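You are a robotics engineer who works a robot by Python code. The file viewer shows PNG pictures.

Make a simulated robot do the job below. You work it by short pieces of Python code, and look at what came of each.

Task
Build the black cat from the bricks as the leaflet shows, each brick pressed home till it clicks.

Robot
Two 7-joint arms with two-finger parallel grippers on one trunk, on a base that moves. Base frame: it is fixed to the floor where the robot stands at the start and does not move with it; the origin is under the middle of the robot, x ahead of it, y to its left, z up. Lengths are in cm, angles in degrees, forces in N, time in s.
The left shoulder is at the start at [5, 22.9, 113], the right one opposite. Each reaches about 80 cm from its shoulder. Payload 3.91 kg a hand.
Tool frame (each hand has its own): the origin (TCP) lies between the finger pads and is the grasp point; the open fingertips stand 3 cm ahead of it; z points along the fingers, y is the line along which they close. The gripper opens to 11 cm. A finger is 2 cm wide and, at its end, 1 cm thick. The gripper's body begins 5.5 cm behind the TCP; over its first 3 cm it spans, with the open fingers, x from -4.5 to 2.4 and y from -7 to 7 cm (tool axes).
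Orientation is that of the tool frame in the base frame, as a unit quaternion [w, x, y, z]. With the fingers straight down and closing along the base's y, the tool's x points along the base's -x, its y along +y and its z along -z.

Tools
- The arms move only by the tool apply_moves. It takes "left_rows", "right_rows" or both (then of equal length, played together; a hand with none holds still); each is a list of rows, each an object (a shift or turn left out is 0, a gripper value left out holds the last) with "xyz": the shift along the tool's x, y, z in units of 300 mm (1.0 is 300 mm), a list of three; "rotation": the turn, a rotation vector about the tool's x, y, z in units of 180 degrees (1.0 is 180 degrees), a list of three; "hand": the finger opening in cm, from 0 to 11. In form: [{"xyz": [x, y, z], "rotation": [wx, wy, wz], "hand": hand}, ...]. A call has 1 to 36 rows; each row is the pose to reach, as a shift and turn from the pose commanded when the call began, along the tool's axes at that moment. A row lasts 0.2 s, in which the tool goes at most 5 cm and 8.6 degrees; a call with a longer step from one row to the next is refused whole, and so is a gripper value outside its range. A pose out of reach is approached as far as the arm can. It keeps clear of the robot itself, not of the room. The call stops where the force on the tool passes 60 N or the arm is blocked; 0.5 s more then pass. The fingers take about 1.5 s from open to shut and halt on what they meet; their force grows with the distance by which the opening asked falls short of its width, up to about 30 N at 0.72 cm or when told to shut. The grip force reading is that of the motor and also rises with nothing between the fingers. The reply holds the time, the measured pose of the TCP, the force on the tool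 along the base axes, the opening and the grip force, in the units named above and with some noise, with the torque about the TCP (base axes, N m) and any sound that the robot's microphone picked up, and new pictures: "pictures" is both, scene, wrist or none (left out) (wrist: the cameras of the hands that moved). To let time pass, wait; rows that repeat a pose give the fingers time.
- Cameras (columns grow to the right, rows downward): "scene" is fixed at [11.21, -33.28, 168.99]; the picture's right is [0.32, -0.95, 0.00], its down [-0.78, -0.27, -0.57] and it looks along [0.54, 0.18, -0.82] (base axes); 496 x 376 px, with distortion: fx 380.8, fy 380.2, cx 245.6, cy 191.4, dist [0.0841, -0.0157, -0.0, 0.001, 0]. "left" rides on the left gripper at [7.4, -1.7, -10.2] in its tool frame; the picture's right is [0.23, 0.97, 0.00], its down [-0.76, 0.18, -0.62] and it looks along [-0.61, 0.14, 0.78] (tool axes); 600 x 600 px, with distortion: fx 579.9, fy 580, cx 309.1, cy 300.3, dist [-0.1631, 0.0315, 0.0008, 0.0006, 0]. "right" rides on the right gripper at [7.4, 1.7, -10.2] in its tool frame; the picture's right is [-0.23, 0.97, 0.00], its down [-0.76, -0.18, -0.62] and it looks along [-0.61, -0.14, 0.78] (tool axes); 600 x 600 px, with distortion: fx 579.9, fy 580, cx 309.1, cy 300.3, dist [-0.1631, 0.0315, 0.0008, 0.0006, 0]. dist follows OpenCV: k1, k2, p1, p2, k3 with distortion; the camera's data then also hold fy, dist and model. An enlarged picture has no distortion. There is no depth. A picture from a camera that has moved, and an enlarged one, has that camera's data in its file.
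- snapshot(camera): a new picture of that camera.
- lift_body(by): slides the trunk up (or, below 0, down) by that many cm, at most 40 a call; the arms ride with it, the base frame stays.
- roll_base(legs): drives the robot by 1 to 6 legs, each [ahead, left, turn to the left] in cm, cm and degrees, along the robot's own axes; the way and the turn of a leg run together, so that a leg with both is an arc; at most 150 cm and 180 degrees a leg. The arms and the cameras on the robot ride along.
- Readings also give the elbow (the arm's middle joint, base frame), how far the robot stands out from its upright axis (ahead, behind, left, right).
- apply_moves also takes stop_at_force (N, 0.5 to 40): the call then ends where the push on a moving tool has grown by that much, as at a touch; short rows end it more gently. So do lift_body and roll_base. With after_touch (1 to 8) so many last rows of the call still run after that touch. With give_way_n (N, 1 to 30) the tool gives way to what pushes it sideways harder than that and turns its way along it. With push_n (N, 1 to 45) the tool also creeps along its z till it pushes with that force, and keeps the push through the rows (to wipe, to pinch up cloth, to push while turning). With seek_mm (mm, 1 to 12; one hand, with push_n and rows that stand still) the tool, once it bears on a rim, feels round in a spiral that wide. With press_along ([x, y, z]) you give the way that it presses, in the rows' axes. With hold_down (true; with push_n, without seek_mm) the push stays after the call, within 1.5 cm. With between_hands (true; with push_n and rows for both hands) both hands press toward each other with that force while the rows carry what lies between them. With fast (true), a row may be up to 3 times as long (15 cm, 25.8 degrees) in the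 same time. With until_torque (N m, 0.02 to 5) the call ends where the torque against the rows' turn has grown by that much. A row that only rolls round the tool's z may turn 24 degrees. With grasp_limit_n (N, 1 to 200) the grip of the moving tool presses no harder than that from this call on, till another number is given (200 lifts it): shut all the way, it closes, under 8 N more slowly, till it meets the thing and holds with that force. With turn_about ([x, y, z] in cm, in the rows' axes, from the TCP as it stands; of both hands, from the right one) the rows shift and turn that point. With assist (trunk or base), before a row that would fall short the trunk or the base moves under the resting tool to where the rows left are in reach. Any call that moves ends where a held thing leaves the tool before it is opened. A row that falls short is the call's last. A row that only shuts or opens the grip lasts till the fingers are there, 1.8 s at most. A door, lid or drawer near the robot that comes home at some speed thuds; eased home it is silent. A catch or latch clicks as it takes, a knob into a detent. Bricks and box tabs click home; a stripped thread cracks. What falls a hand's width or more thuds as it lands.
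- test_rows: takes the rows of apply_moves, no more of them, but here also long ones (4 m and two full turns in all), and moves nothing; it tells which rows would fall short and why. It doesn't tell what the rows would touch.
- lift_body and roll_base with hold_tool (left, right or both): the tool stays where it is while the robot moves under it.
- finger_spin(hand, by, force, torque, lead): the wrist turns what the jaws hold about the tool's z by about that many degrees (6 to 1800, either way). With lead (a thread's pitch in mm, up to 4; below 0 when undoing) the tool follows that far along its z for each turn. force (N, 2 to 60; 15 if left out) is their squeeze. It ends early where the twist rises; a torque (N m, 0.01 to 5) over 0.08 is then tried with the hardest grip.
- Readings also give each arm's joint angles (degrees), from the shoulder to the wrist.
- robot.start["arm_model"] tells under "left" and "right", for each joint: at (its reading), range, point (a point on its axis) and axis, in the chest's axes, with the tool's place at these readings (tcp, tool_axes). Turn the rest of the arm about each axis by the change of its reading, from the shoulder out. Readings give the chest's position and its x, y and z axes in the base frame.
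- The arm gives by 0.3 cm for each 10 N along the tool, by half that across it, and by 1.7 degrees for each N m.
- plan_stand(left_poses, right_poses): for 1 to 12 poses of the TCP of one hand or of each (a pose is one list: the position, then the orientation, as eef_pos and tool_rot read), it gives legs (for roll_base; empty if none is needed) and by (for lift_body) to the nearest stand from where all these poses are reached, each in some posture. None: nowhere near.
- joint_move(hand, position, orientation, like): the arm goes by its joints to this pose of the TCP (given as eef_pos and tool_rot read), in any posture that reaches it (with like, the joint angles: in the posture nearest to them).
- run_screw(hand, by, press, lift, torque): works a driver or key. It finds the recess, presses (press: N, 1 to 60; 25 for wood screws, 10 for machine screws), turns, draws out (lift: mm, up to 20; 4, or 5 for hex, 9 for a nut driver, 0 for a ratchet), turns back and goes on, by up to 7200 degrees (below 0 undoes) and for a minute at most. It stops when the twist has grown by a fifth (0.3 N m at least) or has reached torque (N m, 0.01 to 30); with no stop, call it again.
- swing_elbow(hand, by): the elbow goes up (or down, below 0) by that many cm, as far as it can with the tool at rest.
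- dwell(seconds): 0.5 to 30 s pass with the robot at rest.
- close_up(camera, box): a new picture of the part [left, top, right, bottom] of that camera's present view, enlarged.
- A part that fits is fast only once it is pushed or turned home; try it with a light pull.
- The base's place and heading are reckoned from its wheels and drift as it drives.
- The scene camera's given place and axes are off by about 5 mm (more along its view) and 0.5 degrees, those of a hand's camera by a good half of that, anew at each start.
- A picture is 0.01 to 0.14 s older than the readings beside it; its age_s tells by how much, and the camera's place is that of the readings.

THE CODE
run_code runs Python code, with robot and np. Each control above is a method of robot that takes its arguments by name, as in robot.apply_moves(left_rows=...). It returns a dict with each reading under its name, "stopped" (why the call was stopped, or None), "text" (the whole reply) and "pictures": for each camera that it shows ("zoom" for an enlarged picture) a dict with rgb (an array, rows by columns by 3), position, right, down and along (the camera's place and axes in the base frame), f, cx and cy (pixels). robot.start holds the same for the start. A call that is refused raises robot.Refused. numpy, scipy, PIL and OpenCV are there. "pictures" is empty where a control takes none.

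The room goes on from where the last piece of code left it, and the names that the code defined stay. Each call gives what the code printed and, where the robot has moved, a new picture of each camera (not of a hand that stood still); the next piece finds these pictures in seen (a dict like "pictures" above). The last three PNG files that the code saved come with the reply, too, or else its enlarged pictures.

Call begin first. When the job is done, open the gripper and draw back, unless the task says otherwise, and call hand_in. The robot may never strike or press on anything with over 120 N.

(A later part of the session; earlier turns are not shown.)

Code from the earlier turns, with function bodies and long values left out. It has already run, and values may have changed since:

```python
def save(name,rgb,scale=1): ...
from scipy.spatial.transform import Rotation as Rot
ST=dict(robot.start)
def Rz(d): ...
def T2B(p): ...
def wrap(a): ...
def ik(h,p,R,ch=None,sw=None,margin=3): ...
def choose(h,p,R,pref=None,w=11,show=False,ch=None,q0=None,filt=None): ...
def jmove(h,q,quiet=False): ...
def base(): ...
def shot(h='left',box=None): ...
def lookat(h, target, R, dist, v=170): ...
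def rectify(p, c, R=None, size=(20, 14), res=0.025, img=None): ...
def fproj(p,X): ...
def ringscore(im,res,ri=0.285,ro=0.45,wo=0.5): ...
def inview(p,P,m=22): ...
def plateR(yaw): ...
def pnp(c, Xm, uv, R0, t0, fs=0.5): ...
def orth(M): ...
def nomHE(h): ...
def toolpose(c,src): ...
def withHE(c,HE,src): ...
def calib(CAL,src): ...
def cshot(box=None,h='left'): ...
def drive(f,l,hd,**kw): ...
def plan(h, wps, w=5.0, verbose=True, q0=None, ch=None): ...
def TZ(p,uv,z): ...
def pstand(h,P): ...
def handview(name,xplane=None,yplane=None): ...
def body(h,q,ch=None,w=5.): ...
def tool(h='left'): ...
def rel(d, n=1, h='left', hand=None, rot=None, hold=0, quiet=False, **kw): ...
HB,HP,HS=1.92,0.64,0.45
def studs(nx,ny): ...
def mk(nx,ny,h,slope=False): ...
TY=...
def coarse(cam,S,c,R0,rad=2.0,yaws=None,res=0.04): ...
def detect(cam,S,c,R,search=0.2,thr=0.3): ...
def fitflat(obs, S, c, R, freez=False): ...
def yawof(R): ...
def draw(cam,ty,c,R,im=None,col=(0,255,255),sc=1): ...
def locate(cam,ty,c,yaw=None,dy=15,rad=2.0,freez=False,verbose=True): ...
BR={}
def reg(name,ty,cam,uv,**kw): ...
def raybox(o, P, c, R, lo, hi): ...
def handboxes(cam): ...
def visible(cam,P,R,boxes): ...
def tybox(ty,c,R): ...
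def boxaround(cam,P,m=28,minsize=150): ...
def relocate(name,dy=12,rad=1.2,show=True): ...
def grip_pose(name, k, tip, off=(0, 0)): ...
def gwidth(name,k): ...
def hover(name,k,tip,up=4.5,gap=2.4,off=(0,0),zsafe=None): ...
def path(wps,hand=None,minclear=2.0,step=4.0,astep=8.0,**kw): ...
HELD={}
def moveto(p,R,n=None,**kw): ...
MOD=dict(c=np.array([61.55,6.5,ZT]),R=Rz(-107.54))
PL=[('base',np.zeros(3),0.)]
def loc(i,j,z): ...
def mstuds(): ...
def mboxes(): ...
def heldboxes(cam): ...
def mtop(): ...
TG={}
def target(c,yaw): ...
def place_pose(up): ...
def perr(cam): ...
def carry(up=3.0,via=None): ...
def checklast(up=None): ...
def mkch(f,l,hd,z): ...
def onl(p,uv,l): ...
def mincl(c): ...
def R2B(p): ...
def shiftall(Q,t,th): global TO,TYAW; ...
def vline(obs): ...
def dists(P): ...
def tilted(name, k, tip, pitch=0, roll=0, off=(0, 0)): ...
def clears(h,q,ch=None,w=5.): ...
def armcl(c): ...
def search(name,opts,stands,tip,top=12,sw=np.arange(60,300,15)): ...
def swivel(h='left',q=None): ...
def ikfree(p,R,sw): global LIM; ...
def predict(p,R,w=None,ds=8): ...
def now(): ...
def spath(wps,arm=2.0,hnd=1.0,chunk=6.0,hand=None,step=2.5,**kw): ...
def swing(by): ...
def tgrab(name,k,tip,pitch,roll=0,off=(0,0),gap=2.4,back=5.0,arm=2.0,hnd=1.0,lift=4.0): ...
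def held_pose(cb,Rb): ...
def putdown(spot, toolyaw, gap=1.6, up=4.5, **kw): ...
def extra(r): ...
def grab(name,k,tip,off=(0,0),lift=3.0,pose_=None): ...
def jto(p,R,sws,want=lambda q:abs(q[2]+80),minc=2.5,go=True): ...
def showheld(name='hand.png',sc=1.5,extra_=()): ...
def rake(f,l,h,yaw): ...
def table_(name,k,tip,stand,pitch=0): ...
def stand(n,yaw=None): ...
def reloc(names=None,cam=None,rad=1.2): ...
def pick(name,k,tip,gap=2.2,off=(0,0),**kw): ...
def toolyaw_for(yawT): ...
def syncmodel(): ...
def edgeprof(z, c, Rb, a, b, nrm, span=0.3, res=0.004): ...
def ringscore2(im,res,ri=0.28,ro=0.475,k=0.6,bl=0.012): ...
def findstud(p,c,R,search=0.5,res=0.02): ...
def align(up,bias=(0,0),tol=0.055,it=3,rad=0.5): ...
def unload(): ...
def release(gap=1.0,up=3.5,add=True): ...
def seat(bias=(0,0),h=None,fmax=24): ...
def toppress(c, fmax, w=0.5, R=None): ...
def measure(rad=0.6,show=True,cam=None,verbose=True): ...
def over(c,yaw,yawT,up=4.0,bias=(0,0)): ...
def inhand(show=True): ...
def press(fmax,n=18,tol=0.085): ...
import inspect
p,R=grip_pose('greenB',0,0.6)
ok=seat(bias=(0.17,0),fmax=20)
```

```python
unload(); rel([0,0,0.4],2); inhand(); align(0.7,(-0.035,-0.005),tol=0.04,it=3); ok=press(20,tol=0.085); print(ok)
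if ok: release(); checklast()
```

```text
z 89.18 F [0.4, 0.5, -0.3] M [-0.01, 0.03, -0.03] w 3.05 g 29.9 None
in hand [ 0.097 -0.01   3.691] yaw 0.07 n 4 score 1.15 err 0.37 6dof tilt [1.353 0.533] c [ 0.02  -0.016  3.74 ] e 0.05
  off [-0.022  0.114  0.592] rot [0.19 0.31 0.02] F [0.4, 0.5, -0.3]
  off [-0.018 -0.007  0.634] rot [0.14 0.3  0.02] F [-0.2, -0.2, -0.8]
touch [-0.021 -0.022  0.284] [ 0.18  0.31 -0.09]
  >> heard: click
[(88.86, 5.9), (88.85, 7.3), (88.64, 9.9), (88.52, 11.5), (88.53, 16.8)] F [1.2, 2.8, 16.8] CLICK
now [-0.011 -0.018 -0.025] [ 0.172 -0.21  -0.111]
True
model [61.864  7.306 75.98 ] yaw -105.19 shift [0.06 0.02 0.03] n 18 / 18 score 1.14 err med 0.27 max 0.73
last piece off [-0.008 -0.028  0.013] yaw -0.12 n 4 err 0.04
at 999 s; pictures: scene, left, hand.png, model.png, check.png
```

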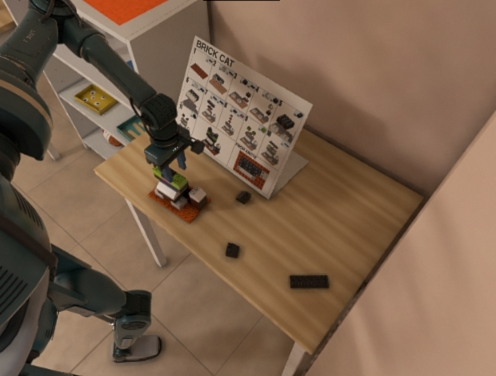

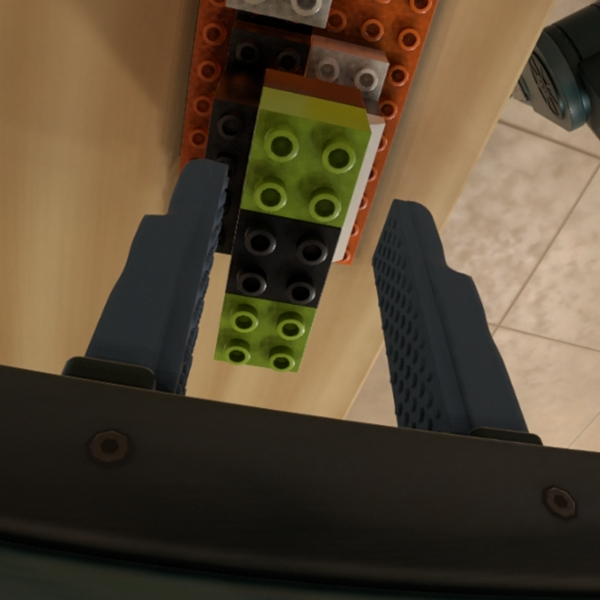

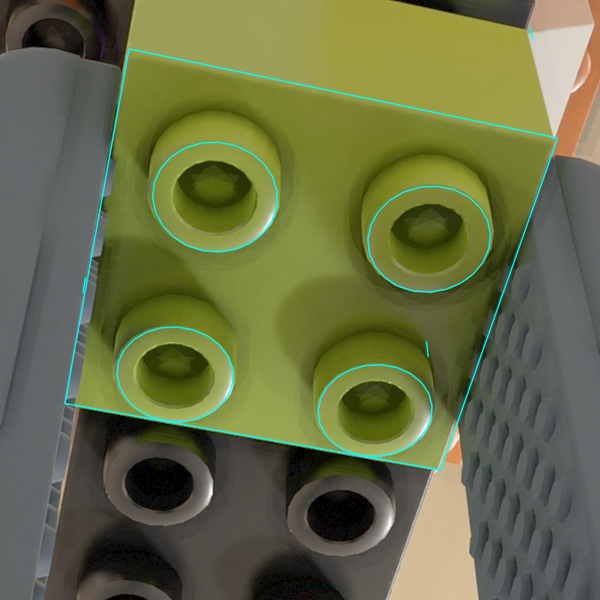

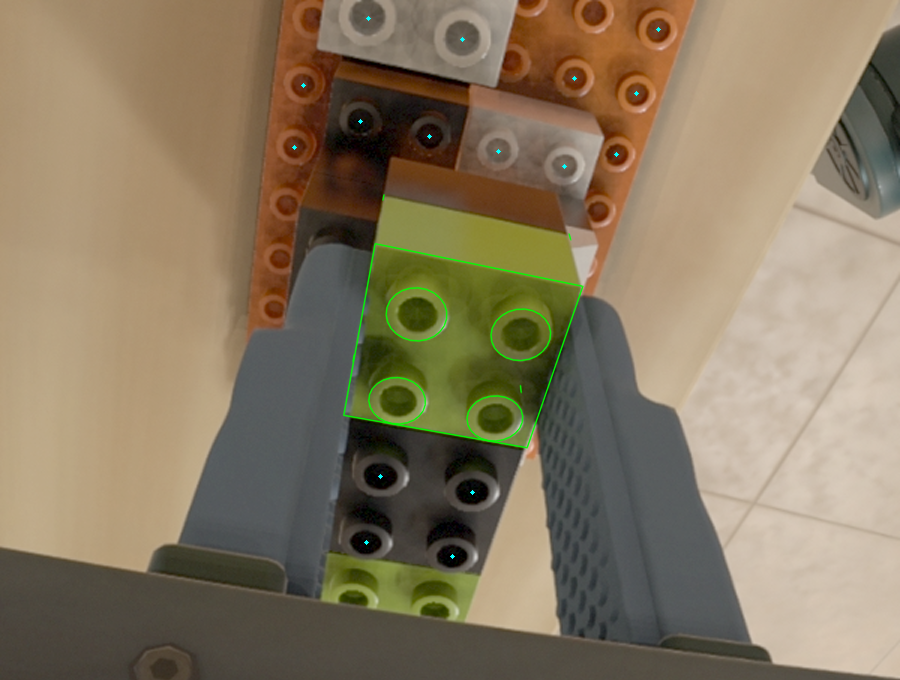

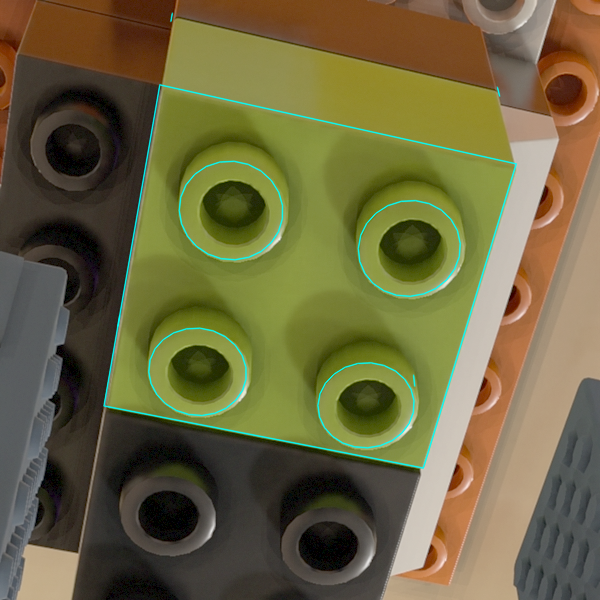

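```python
stand('R',20); reloc(); now()
print([j['range'] for j in robot.start['arm_model']['left']['joints']] if 'joints' in robot.start['arm_model']['left'] else robot.start['arm_model']['left'].keys())
for k in (2,0):
    p,R=grip_pose('p26',k,0.2); print(k,predict(p,R,5.4), predict(p+[0,0,4.5]+R@[1.0,0,0],R,5.4))
    print([(int(a),q.round().tolist()) for a,q in ik('left',p,R,sw=[50,65,80],margin=3) if q[4]<0])
```

```text
T [ 7.59 52.59 96.26] sw 102 q [12.1, 93.5, -34.2, 137.3, -104.3, 72.6, -67.4] {} F [-0.2, -0.7, 0.4]
base [-25.288  20.249 -44.454] None
reloc: nothing in view
T [18.12 26.01 96.26] sw 102 q [12.1, 93.3, -34.1, 137.3, -104.3, 73.0, -67.2] {} F [0.9, 0.2, 0.9]
dict_keys(['at', 'range', 'point', 'axis', 'slides', 'tcp', 'tool_axes'])
2 {'rwall:hand': 4.9} {'rwall:hand': 5.7}
[(50, [14.0, 36.0, -43.0, 108.0, -144.0, 92.0, -138.0]), (65, [26.0, 44.0, -60.0, 108.0, -136.0, 84.0, -128.0]), (80, [42.0, 48.0, -81.0, 108.0, -129.0, 75.0, -120.0])]
0 {'rwall:hand': 3.3} {'rwall:arm': 6.0, 'rwall:hand': 2.5}
[(50, [14.0, 36.0, -43.0, 108.0, -144.0, 92.0, 42.0]), (65, [26.0, 44.0, -60.0, 108.0, -136.0, 84.0, 52.0]), (80, [42.0, 48.0, -81.0, 108.0, -129.0, 75.0, 60.0])]
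at 1007 s; pictures: scene, right, left
```

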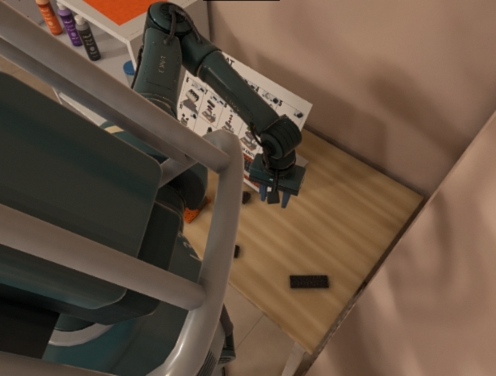

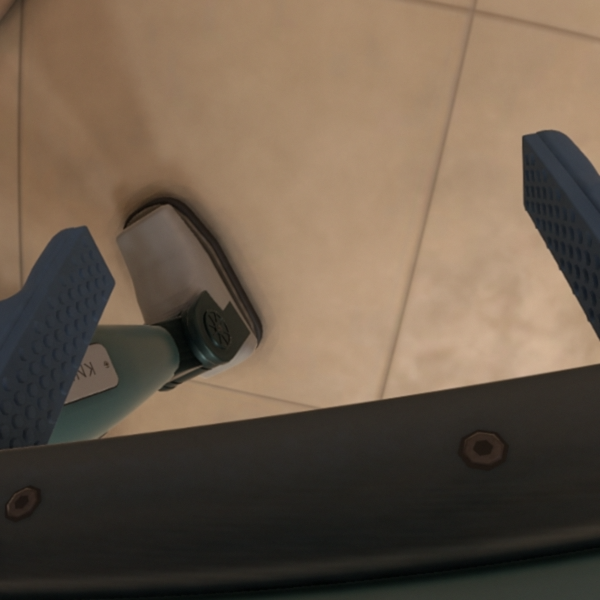

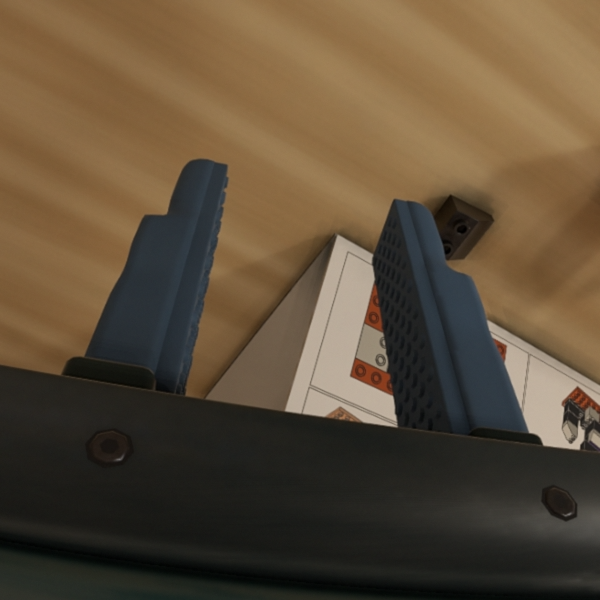

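```python
pick('p26',2,0.12)
```

```text
tool yawT -47
T [13.07 11.25 83.71] sw 70 q [32.8, 49.2, -64.6, 116.5, -130.3, 86.3, -122.8] {'rwall:hand': 5.8} F [-1.2, 0.4, 0.1]
p26 T [14.5  10.47 76.  ] yawT 133.3 moved [ 0.78 -0.3   0.  ] n 12 / 12 score 1.16 err max 0.28
z 79.07 F [0.6, 0.5, 0.7] M [-0.02, -0.02, 0.0] w 3.08 g 29.9 None
expected [-0.076 -0.043  3.072] yaw 179.90
z 82.63 F [0.1, -0.4, -0.4] M [0.0, 0.0, 0.04] w 3.08 g 29.7 None
in hand [-0.057 -0.028  3.104] yaw 179.87 n 12 score 1.15 err 0.70 6dof tilt [ 0.256 -0.139] c [-0.054 -0.027  3.099] e 0.65
at 1017 s; pictures: scene, left, loc.png, hand.png
```

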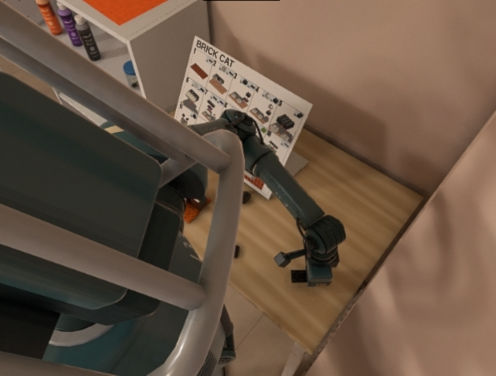

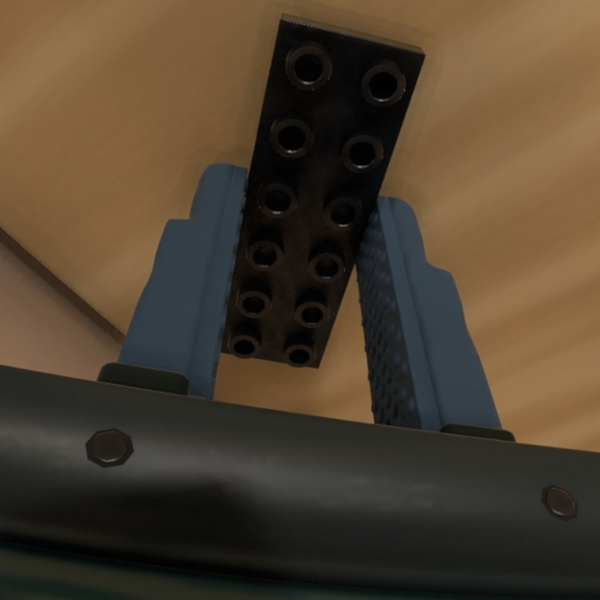

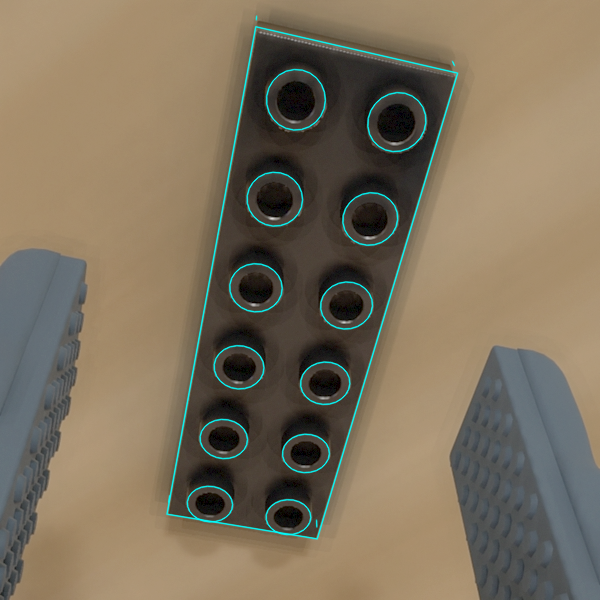

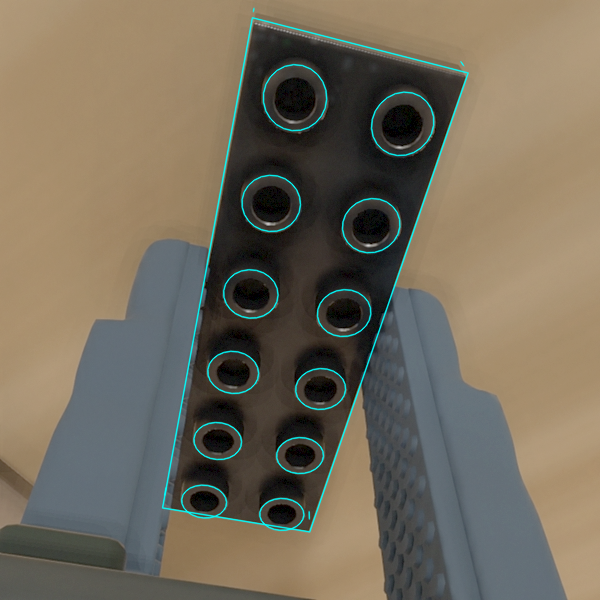

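```python
p0,R0=tool(); spath([(T2B([16,22,92]),R0)],chunk=12,step=4)
stand('B',94.7); cam=cshot(); S=mstuds()
print(len(S[visible(cam,MOD['c']+S@MOD['R'].T,MOD['R'],handboxes(cam)+heldboxes(cam)+mboxes())]))
syncmodel(); over(loc(3.5,2.5,2*HP+5*HB),0,95,up=2.5); now()
```

```text
T [16.29 21.89 91.89] sw 90 q [29.8, 77.6, -55.6, 133.9, -115.3, 80.2, -127.1] {} F [0.6, 0.2, -0.1]
T [18.19 25.91 96.15] sw 101 q [27.5, 92.6, -49.2, 137.4, -105.0, 73.7, 7.4] {} F [0.7, 0.4, 0.1]
base [-35.221  48.09  -44.454] None
8
model [62.36   7.517 75.953] yaw -105.17 shift [ 0.5   0.21 -0.03] n 11 / 13 score 0.88 err med 0.33 max 0.62
T [ 9.15 55.12 96.33] sw 108 q [26.8, 98.8, -50.6, 134.7, -101.1, 67.5, 2.1] {} F [0.0, 0.0, -0.1]
model [62.388  7.399 76.104] yaw -105.13 shift [ 0.03 -0.12  0.15] n 10 / 10 score 1.00 err med 0.36 max 0.75
model [62.315  7.394 75.964] yaw -104.95 shift [-0.07 -0.   -0.14] n 8 / 8 score 0.99 err med 0.20 max 0.51
(array([ 0.051, -0.019,  2.593]), array([-0.006, -0.385,  0.058]))
T [ 9.2  54.99 92.51] sw 108 q [23.3, 94.5, -53.7, 131.8, -108.2, 64.2, 3.9] {} F [0.8, 0.2, -0.3]
at 1033 s; pictures: scene, right, left, model.png
```

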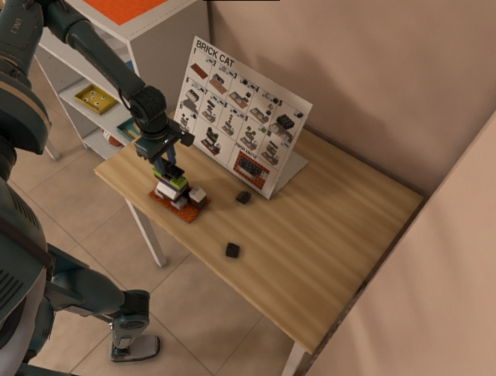

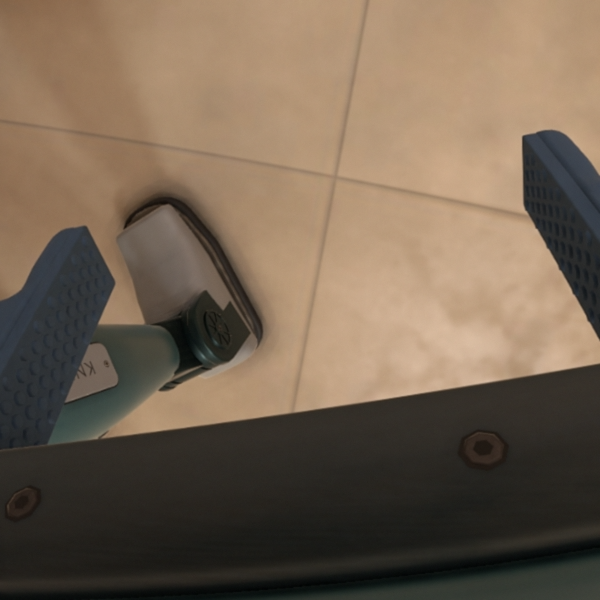

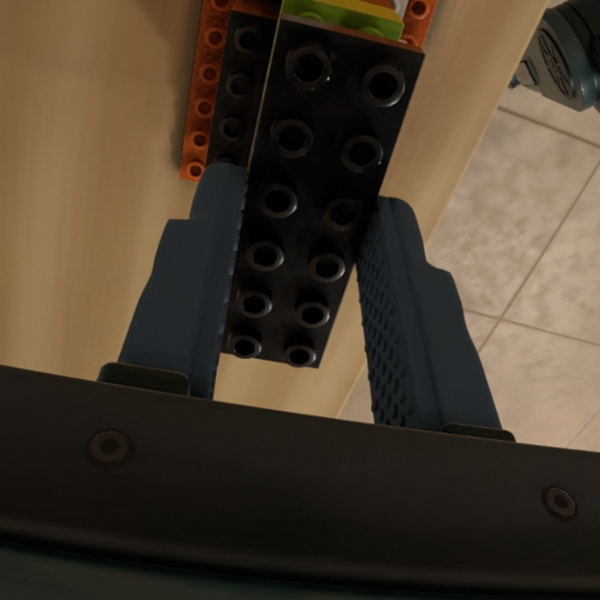

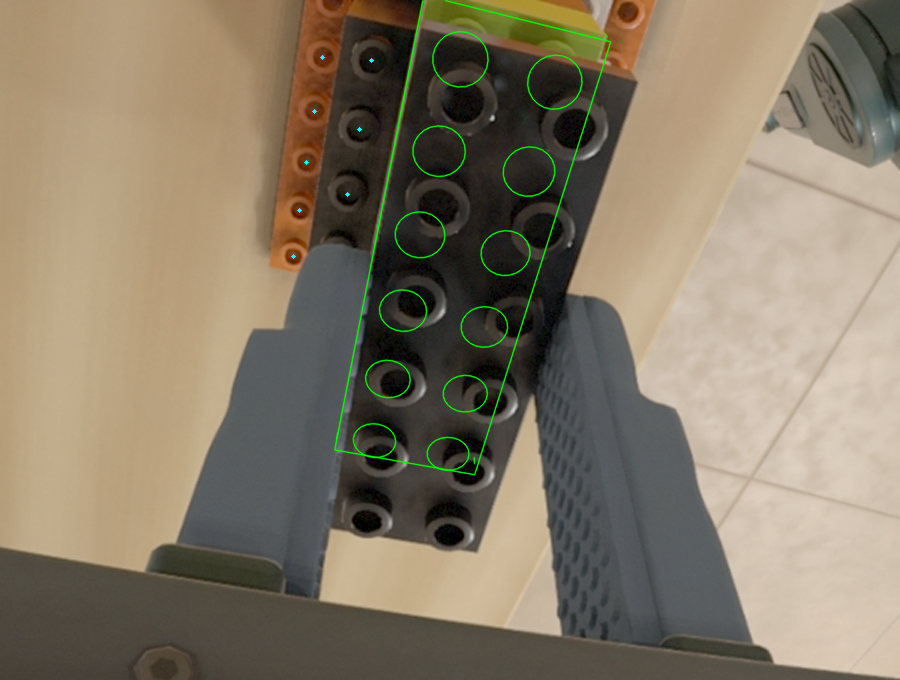

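```python
PSRC=inspect.getsource(press)
PSRC2=PSRC.replace("    cam=measure(rad=0.3,verbose=False); print('now',*perr(cam)); return click","""    try: cam=measure(rad=0.3,verbose=False); print('now',*perr(cam))
    except AssertionError as e: print('no fit',e)
    return click""")
assert PSRC2!=PSRC; exec(PSRC2)
align(0.75,(-0.02,-0.005),tol=0.045); ok=press(40,tol=0.07); print(ok)
if ok: release(up=5); checklast()
```

```text
off [ 0.048 -0.019  2.597] rot [-0.01 -0.39  0.02] F [0.8, 0.2, -0.3]
  off [-0.067  0.122  0.708] rot [-0.05 -0.37 -0.04] F [-0.4, -0.1, -0.5]
  off [-0.033  0.016  0.66 ] rot [0.13 0.29 0.21] F [0.0, -0.5, -0.4]
touch [ 0.035 -0.016  0.37 ] [ 0.18  0.3  -0.05]
[(90.39, 3.1), (90.34, 7.3), (90.31, 13.9), (90.26, 15.0), (90.28, 19.7), (90.31, 26.0), (90.22, 28.7), (90.13, 30.6), (89.94, 28.5), (89.92, 33.2), (89.85, 37.1), (89.84, 39.6), (89.79, 45.4)] F [0.0, 6.7, 45.4] no click
now [ 0.099  0.    -0.135] [ 0.654  0.361 -0.101]
False
at 1043 s; pictures: scene, left, model.png
```

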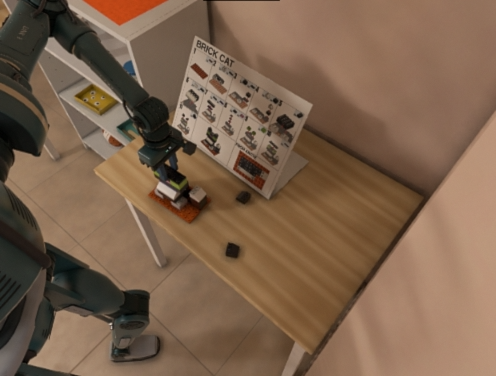

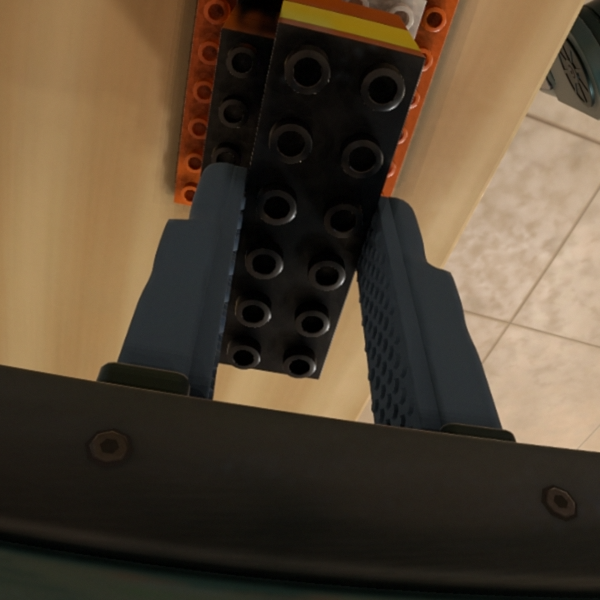

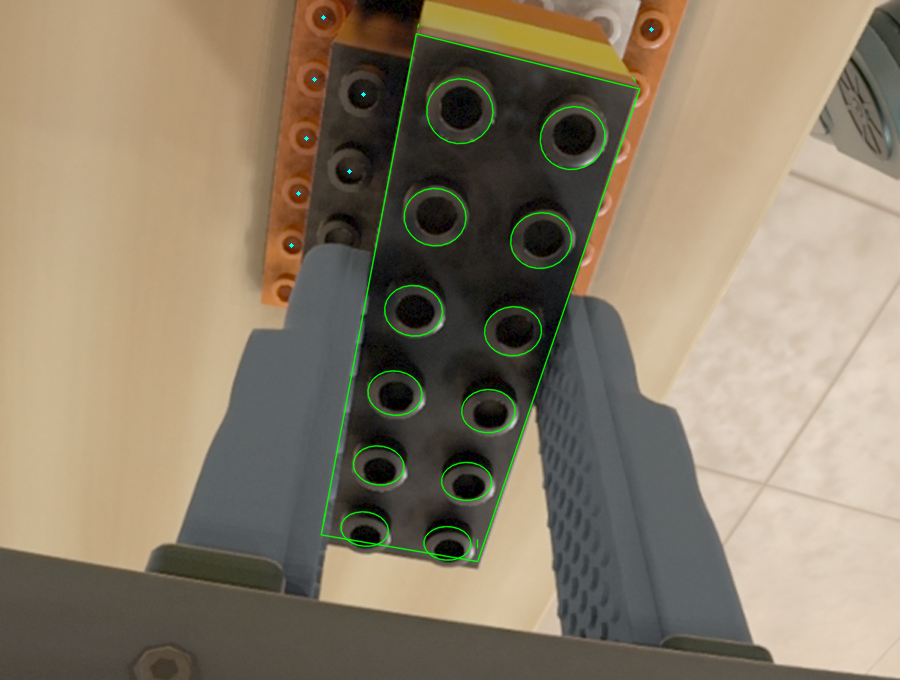

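```python
unload(); now(); inhand(); cam=measure(rad=0.3); print(perr(cam))
```

```text
T [ 9.22 55.03 89.75] sw 108 q [21.1, 90.3, -55.2, 128.9, -113.2, 63.9, 5.0] {} F [-0.5, -0.1, 3.2]
in hand [-0.072 -0.026  2.611] yaw -179.60 n 12 score 1.03 err 1.19 6dof tilt [ 0.981 -0.693] c [-0.116 -0.003  2.666] e 1.20
model [62.41   7.505 76.092] yaw -104.84 shift [0.02 0.07 0.07] n 8 / 8 score 0.97 err med 0.28 max 0.72
(array([0.094, 0.014, 0.192]), array([0.316, 0.299, 0.316]))
at 1044 s; pictures: scene, hand.png, model.png
```

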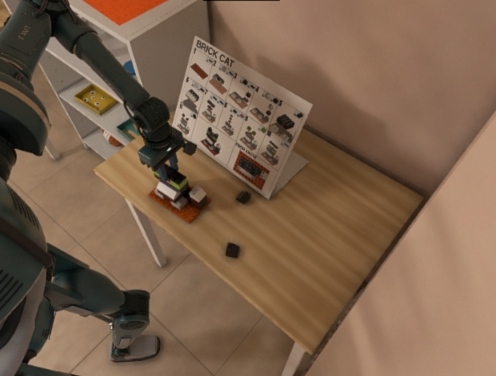

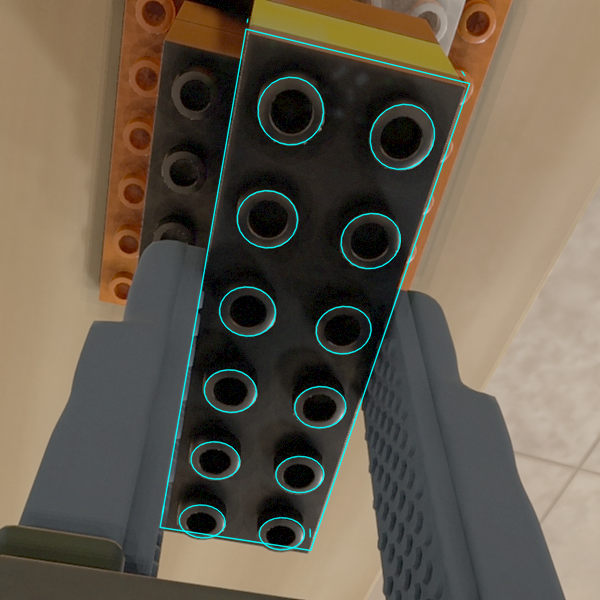

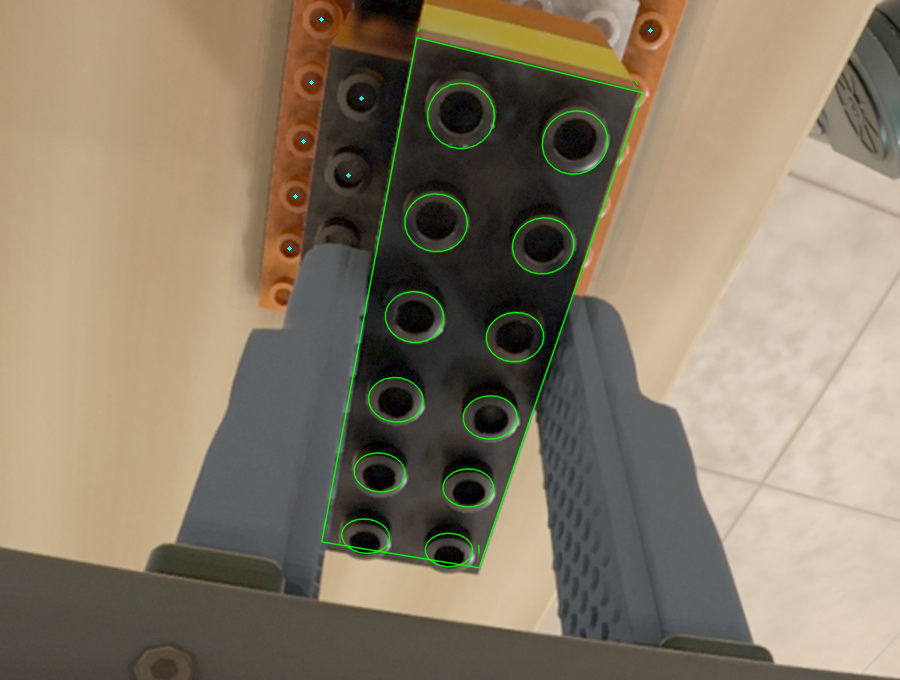

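```python
w=ST['left_gripper_width']+1.2; rel([0,0,0],hand=w); H26=dict(HELD); HELD.clear()
rel([0,0,2.5],3)
def look26(ty=None,c=None,y=None):
    ty=ty or TG['ty']; c=TG['c'] if c is None else c; y=TG['yaw'] if y is None else y
    t=TY[ty]; cam=cshot(); cw,Rw=MOD['c']+MOD['R']@c,MOD['R']@Rz(y)
    HELD.update(ty=ty,c=cam['tool'][1].T@(cw+[0,0,0.1]-cam['tool'][0]),R=cam['tool'][1].T@Rw)
    try: measure(cam=cam,show=True,rad=0.4)
    finally: HELD.clear()
    cw,Rw=MOD['c']+MOD['R']@c,MOD['R']@Rz(y)
    z=cshot(boxaround(cam,cw+t['S']@Rw.T,60)); S=t['S'][visible(z,cw+t['S']@Rw.T,Rw,handboxes(z))]
    I,U,sc=detect(z,S,cw,Rw,0.4); c2,R2,e=fitflat([(z,I,U)],S,cw,Rw,freez=True)
    I,U,sc=detect(z,S,c2,R2,0.15); c2,R2,e=fitflat([(z,I,U)],S,c2,R2,freez=True)
    print('flat fit off',(MOD['R'].T@(c2-cw)).round(3),'yaw %.2f'%wrap(yawof(R2)-yawof(Rw)),'n',len(I),'err %.2f'%e.max())
    R6,c6,e6=pnp(z,S[I]-[0,0,S[0,2]],U,R2,c2+R2[:,2]*S[0,2],fs=2); c6=c6-R6[:,2]*S[0,2]
    print('6dof off',(MOD['R'].T@(c6-cw)).round(3),'rot',Rot.from_matrix(MOD['R'].T@R6@Rw.T@MOD['R']).as_rotvec(degrees=True).round(2),'err %.2f'%(e6.max()*580/z['f']))
    save('check.png',draw(z,t,cw,Rw)); return c2,R2
look26()
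```

```text
z 89.50 F [-0.3, -0.7, -0.8] M [0.03, 0.02, -0.03] w 4.3 g 0.0 None
z 92.07 F [0.4, 0.2, -0.3] M [0.01, 0.02, 0.02] w 4.3 g 0.2 None
model [62.601  7.391 75.993] yaw -105.41 shift [ 0.19 -0.11 -0.1 ] n 7 / 7 score 0.97 err med 0.12 max 0.33
flat fit off [0.129 0.01  0.323] yaw 0.04 n 12 err 1.12
6dof off [ 0.036 -0.009  0.181] rot [-0.21  1.53 -0.03] err 0.29
at 1046 s; pictures: scene, left, model.png, check.png
```

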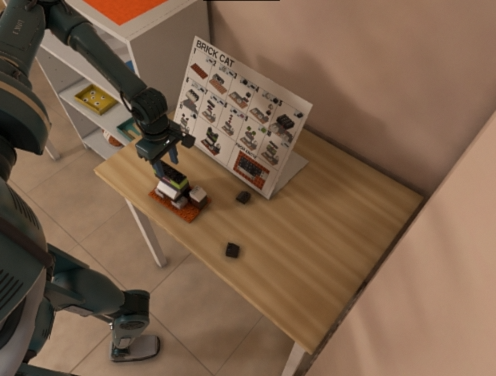

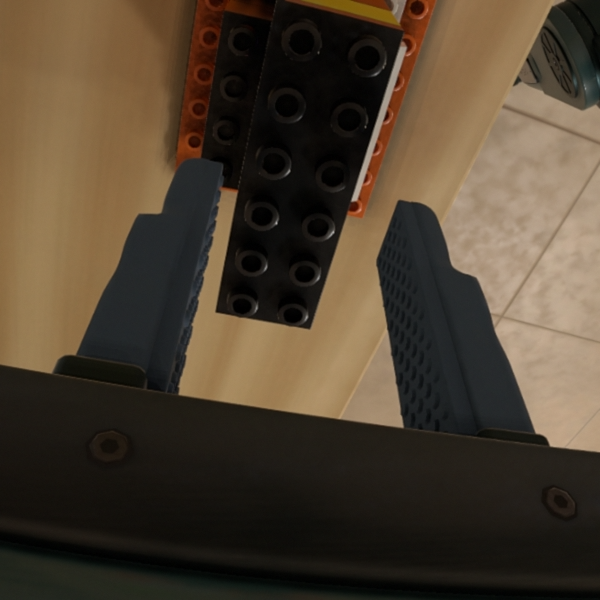

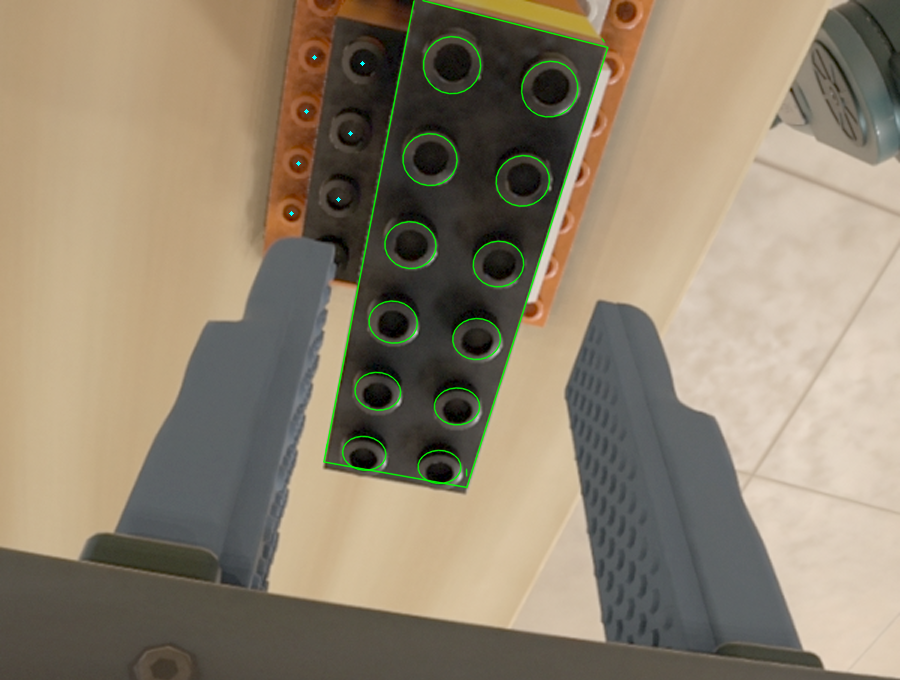

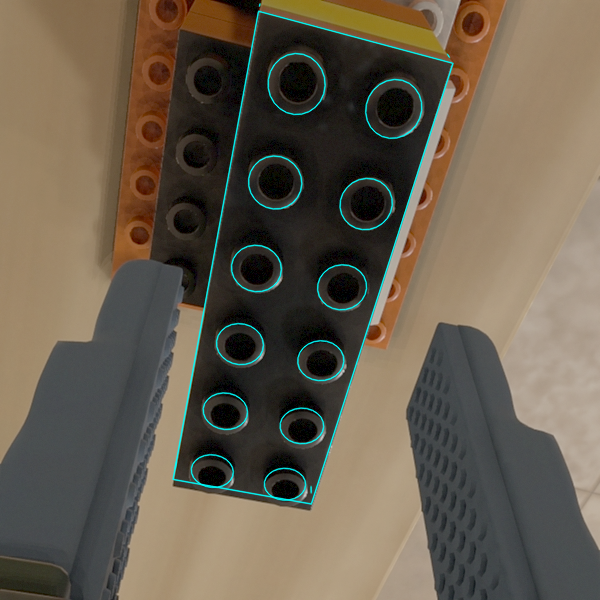

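```python
ok=toppress(loc(2.5,2.5,3*HP+5*HB+HS+0.2),40); print(ok); look26()
```

```text
touch at -0.06
  >> heard: click
[(91.11, 4.0), (91.09, 11.0), (91.09, 12.7), (91.07, 17.8), (90.99, 20.0), (91.0, 22.1), (90.96, 25.2), (90.86, 30.3), (90.87, 33.2), (90.83, 38.7), (90.87, 42.4)] CLICK
True
model [62.489  7.338 75.98 ] yaw -105.30 shift [-0.11 -0.05 -0.01] n 7 / 7 score 1.00 err med 0.09 max 0.29
flat fit off [ 0.018 -0.002  0.042] yaw -0.29 n 10 err 0.36
6dof off [ 0.04  -0.005  0.087] rot [-0.44 -0.45 -0.23] err 0.16
at 1060 s; pictures: scene, left, model.png, check.png
```

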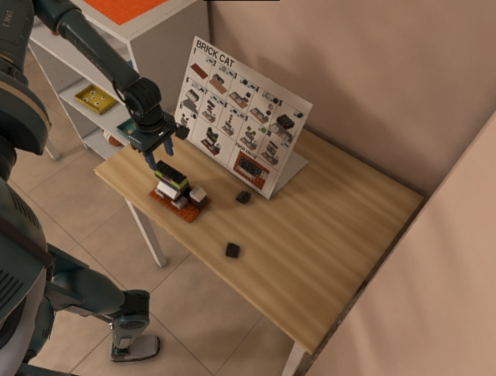

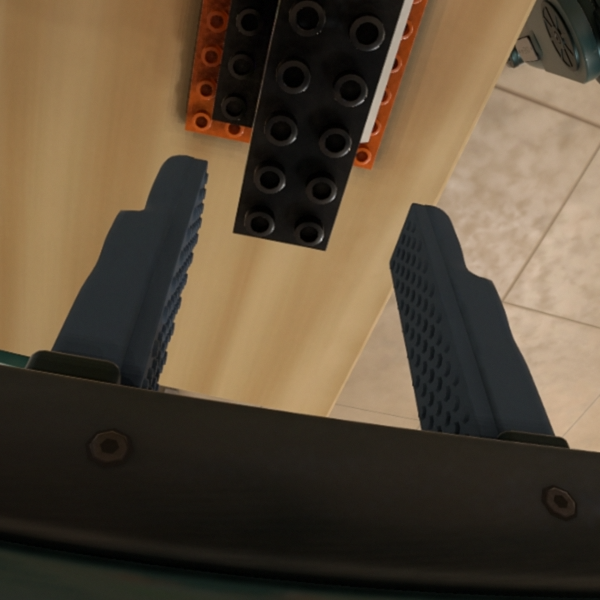

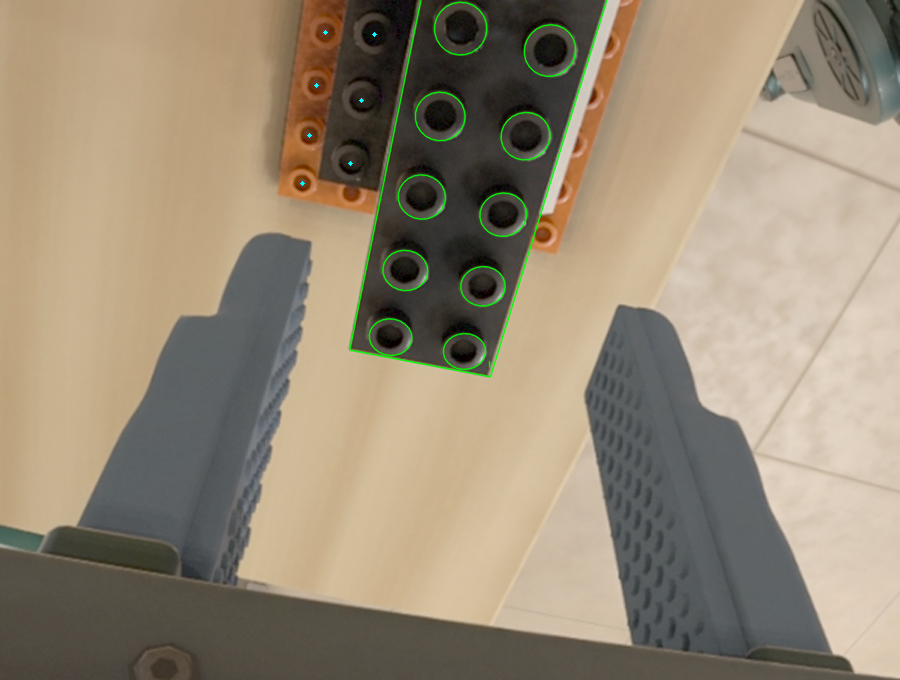

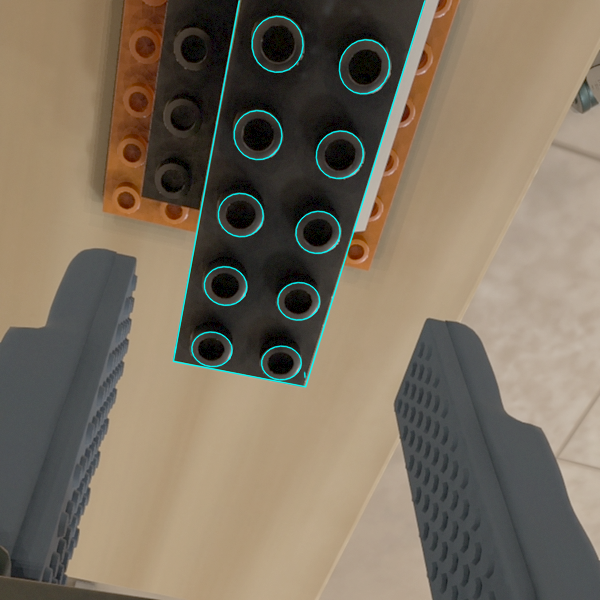

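```python
ok=toppress(loc(4.5,2.5,3*HP+5*HB+HS),32); print(ok); look26()
PL.append((TG['ty'],TG['c'].copy(),TG['yaw'])); BR.pop('p26',None); print(mtop(),len(PL))
```

```text
touch at -0.06
[(90.86, 6.0), (90.85, 7.4), (90.88, 12.6), (90.89, 17.7), (90.89, 19.5), (90.88, 27.7), (90.88, 29.8), (90.88, 34.7)] no click
False
model [62.551  7.355 75.872] yaw -105.50 shift [ 0.06  0.02 -0.11] n 9 / 9 score 0.92 err med 0.37 max 1.38
flat fit off [ 0.061 -0.005  0.105] yaw -0.02 n 12 err 0.17
6dof off [ 0.062 -0.009  0.107] rot [-0.24 -0.02 -0.01] err 0.14
87.97 20
at 1072 s; pictures: scene, left, model.png, check.png
```

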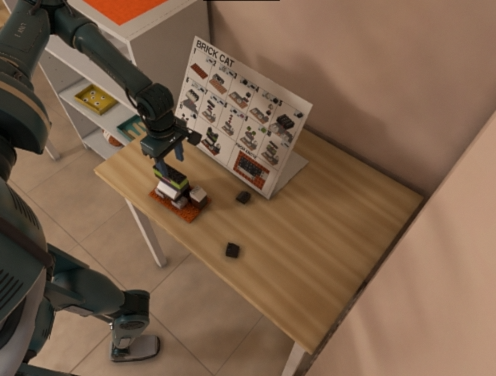

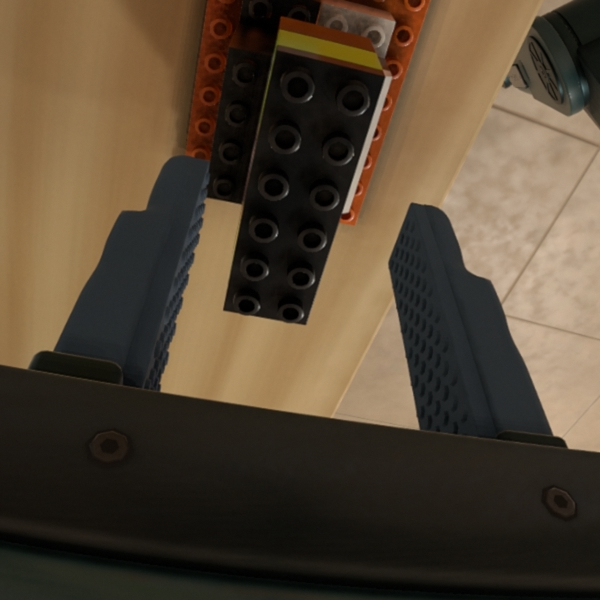

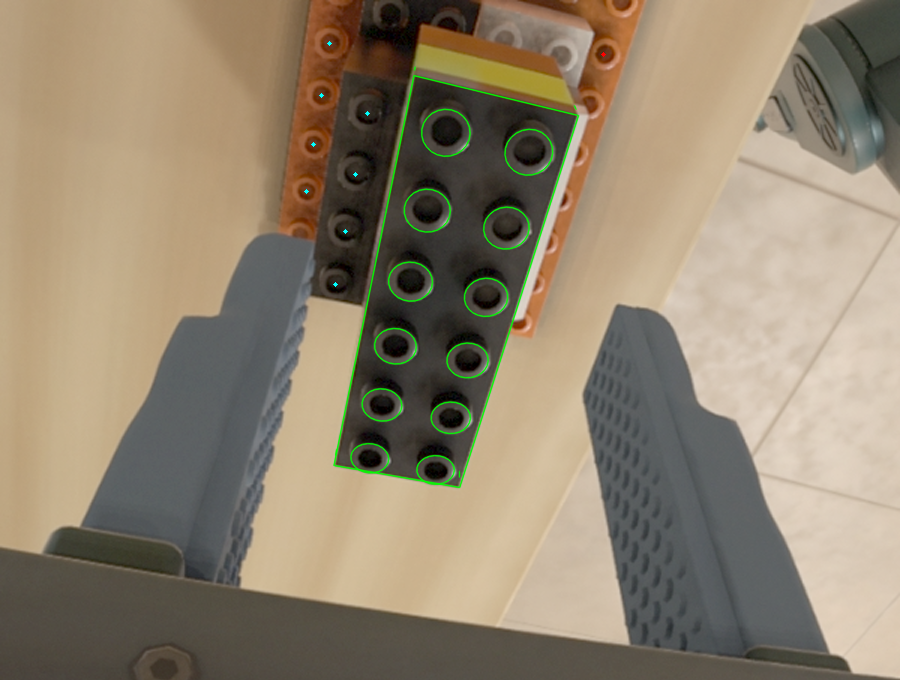

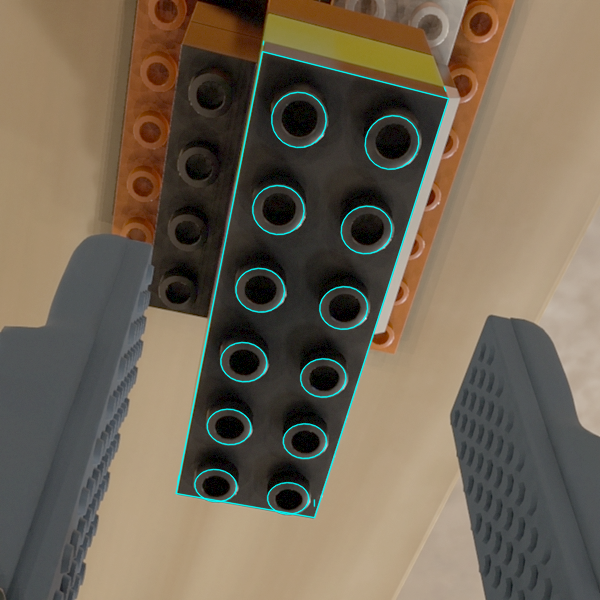

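```python
measure(rad=0.4,show=False)
pick('slopeB',1,0.35)
```

```text
model [62.537  7.319 75.933] yaw -105.47 shift [-0.01 -0.04  0.06] n 21 / 21 score 1.09 err med 0.26 max 1.00
tool yawT 120
T [ 7.55 29.66 83.93] sw 64 q [41.6, 35.6, -61.9, 95.3, -128.0, 89.0, 34.3] {} F [-0.1, -0.1, 0.0]
slopeB T [ 7.43 30.42 76.  ] yawT 30.2 moved [0.44 0.07 0.  ] n 2 / 2 score 1.13 err max 0.01
z 79.43 F [1.0, 0.4, 0.4] M [-0.02, 0.06, 0.03] w 3.06 g 30.0 None
expected [-0.034 -0.072  3.43 ] yaw -89.64
z 82.96 F [0.3, 0.0, -0.4] M [0.01, 0.0, -0.01] w 3.06 g 30.7 None
in hand [-0.053 -0.01   3.429] yaw -89.75 n 2 score 0.90 err 0.00
at 1080 s; pictures: scene, left, loc.png, hand.png
```

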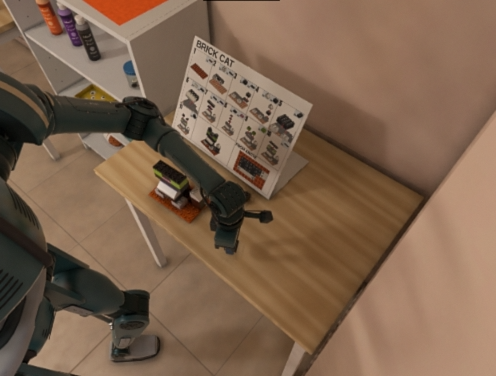

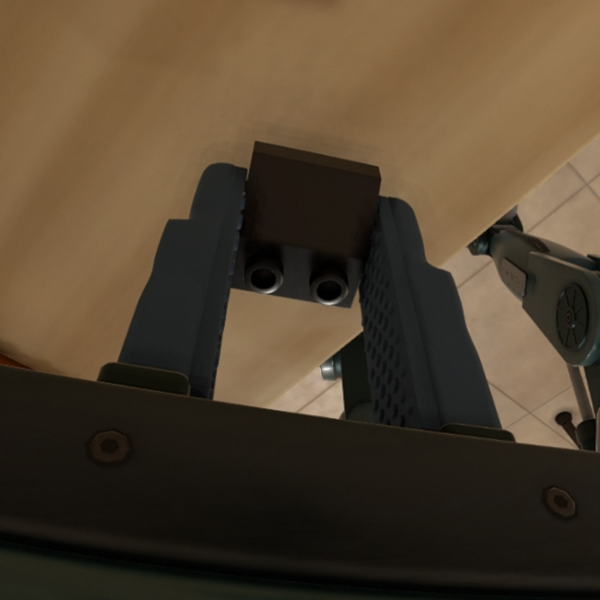

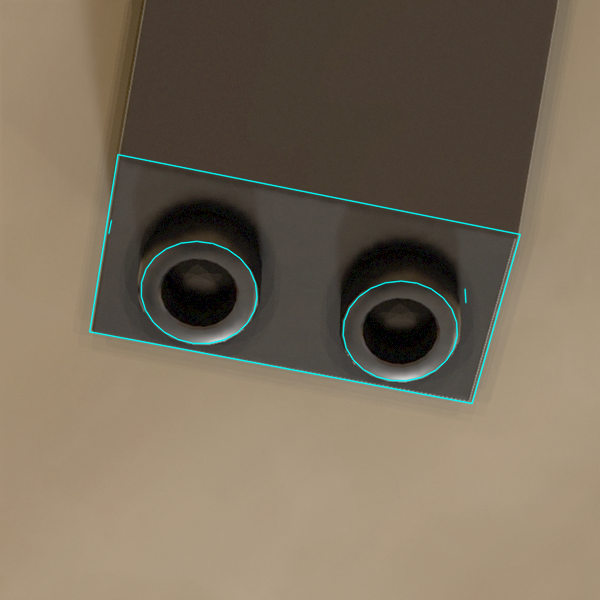

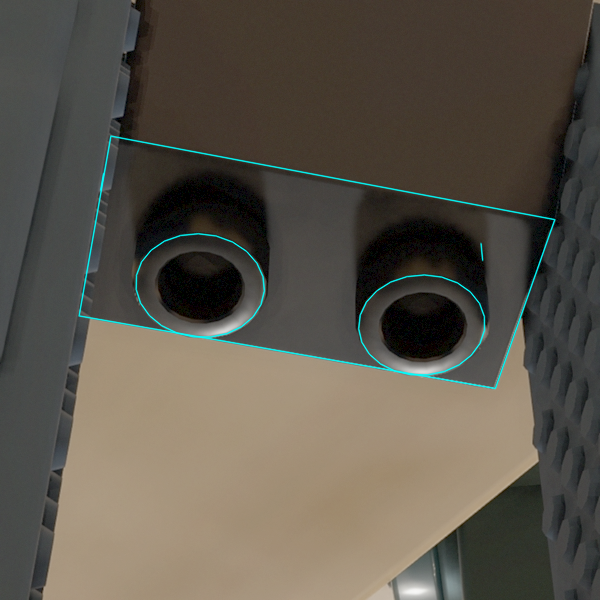

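```python
over(loc(1.5,2.5,3*HP+5*HB),90,95,up=2.2); now(); print(TG)
```

```text
T [ 9.11 58.28 93.11] sw 117 q [23.5, 102.7, -58.5, 133.6, -106.7, 56.9, 0.1] {} F [0.2, 0.3, 0.0]
model [62.585  7.313 76.105] yaw -105.13 shift [ 0.05 -0.01  0.17] n 9 / 9 score 1.06 err med 0.21 max 1.04
(array([-0.073, -0.052,  2.097]), array([ 0.264, -0.234, -0.13 ]))
T [ 9.11 58.28 93.11] sw 117 q [23.5, 102.7, -58.5, 133.6, -106.7, 56.9, 0.1] {} F [0.2, 0.3, 0.0]
{'ty': 's22', 'c': array([-4.8 ,  0.  , 11.52]), 'yaw': 90.0}
at 1084 s; pictures: scene, left, model.png
```

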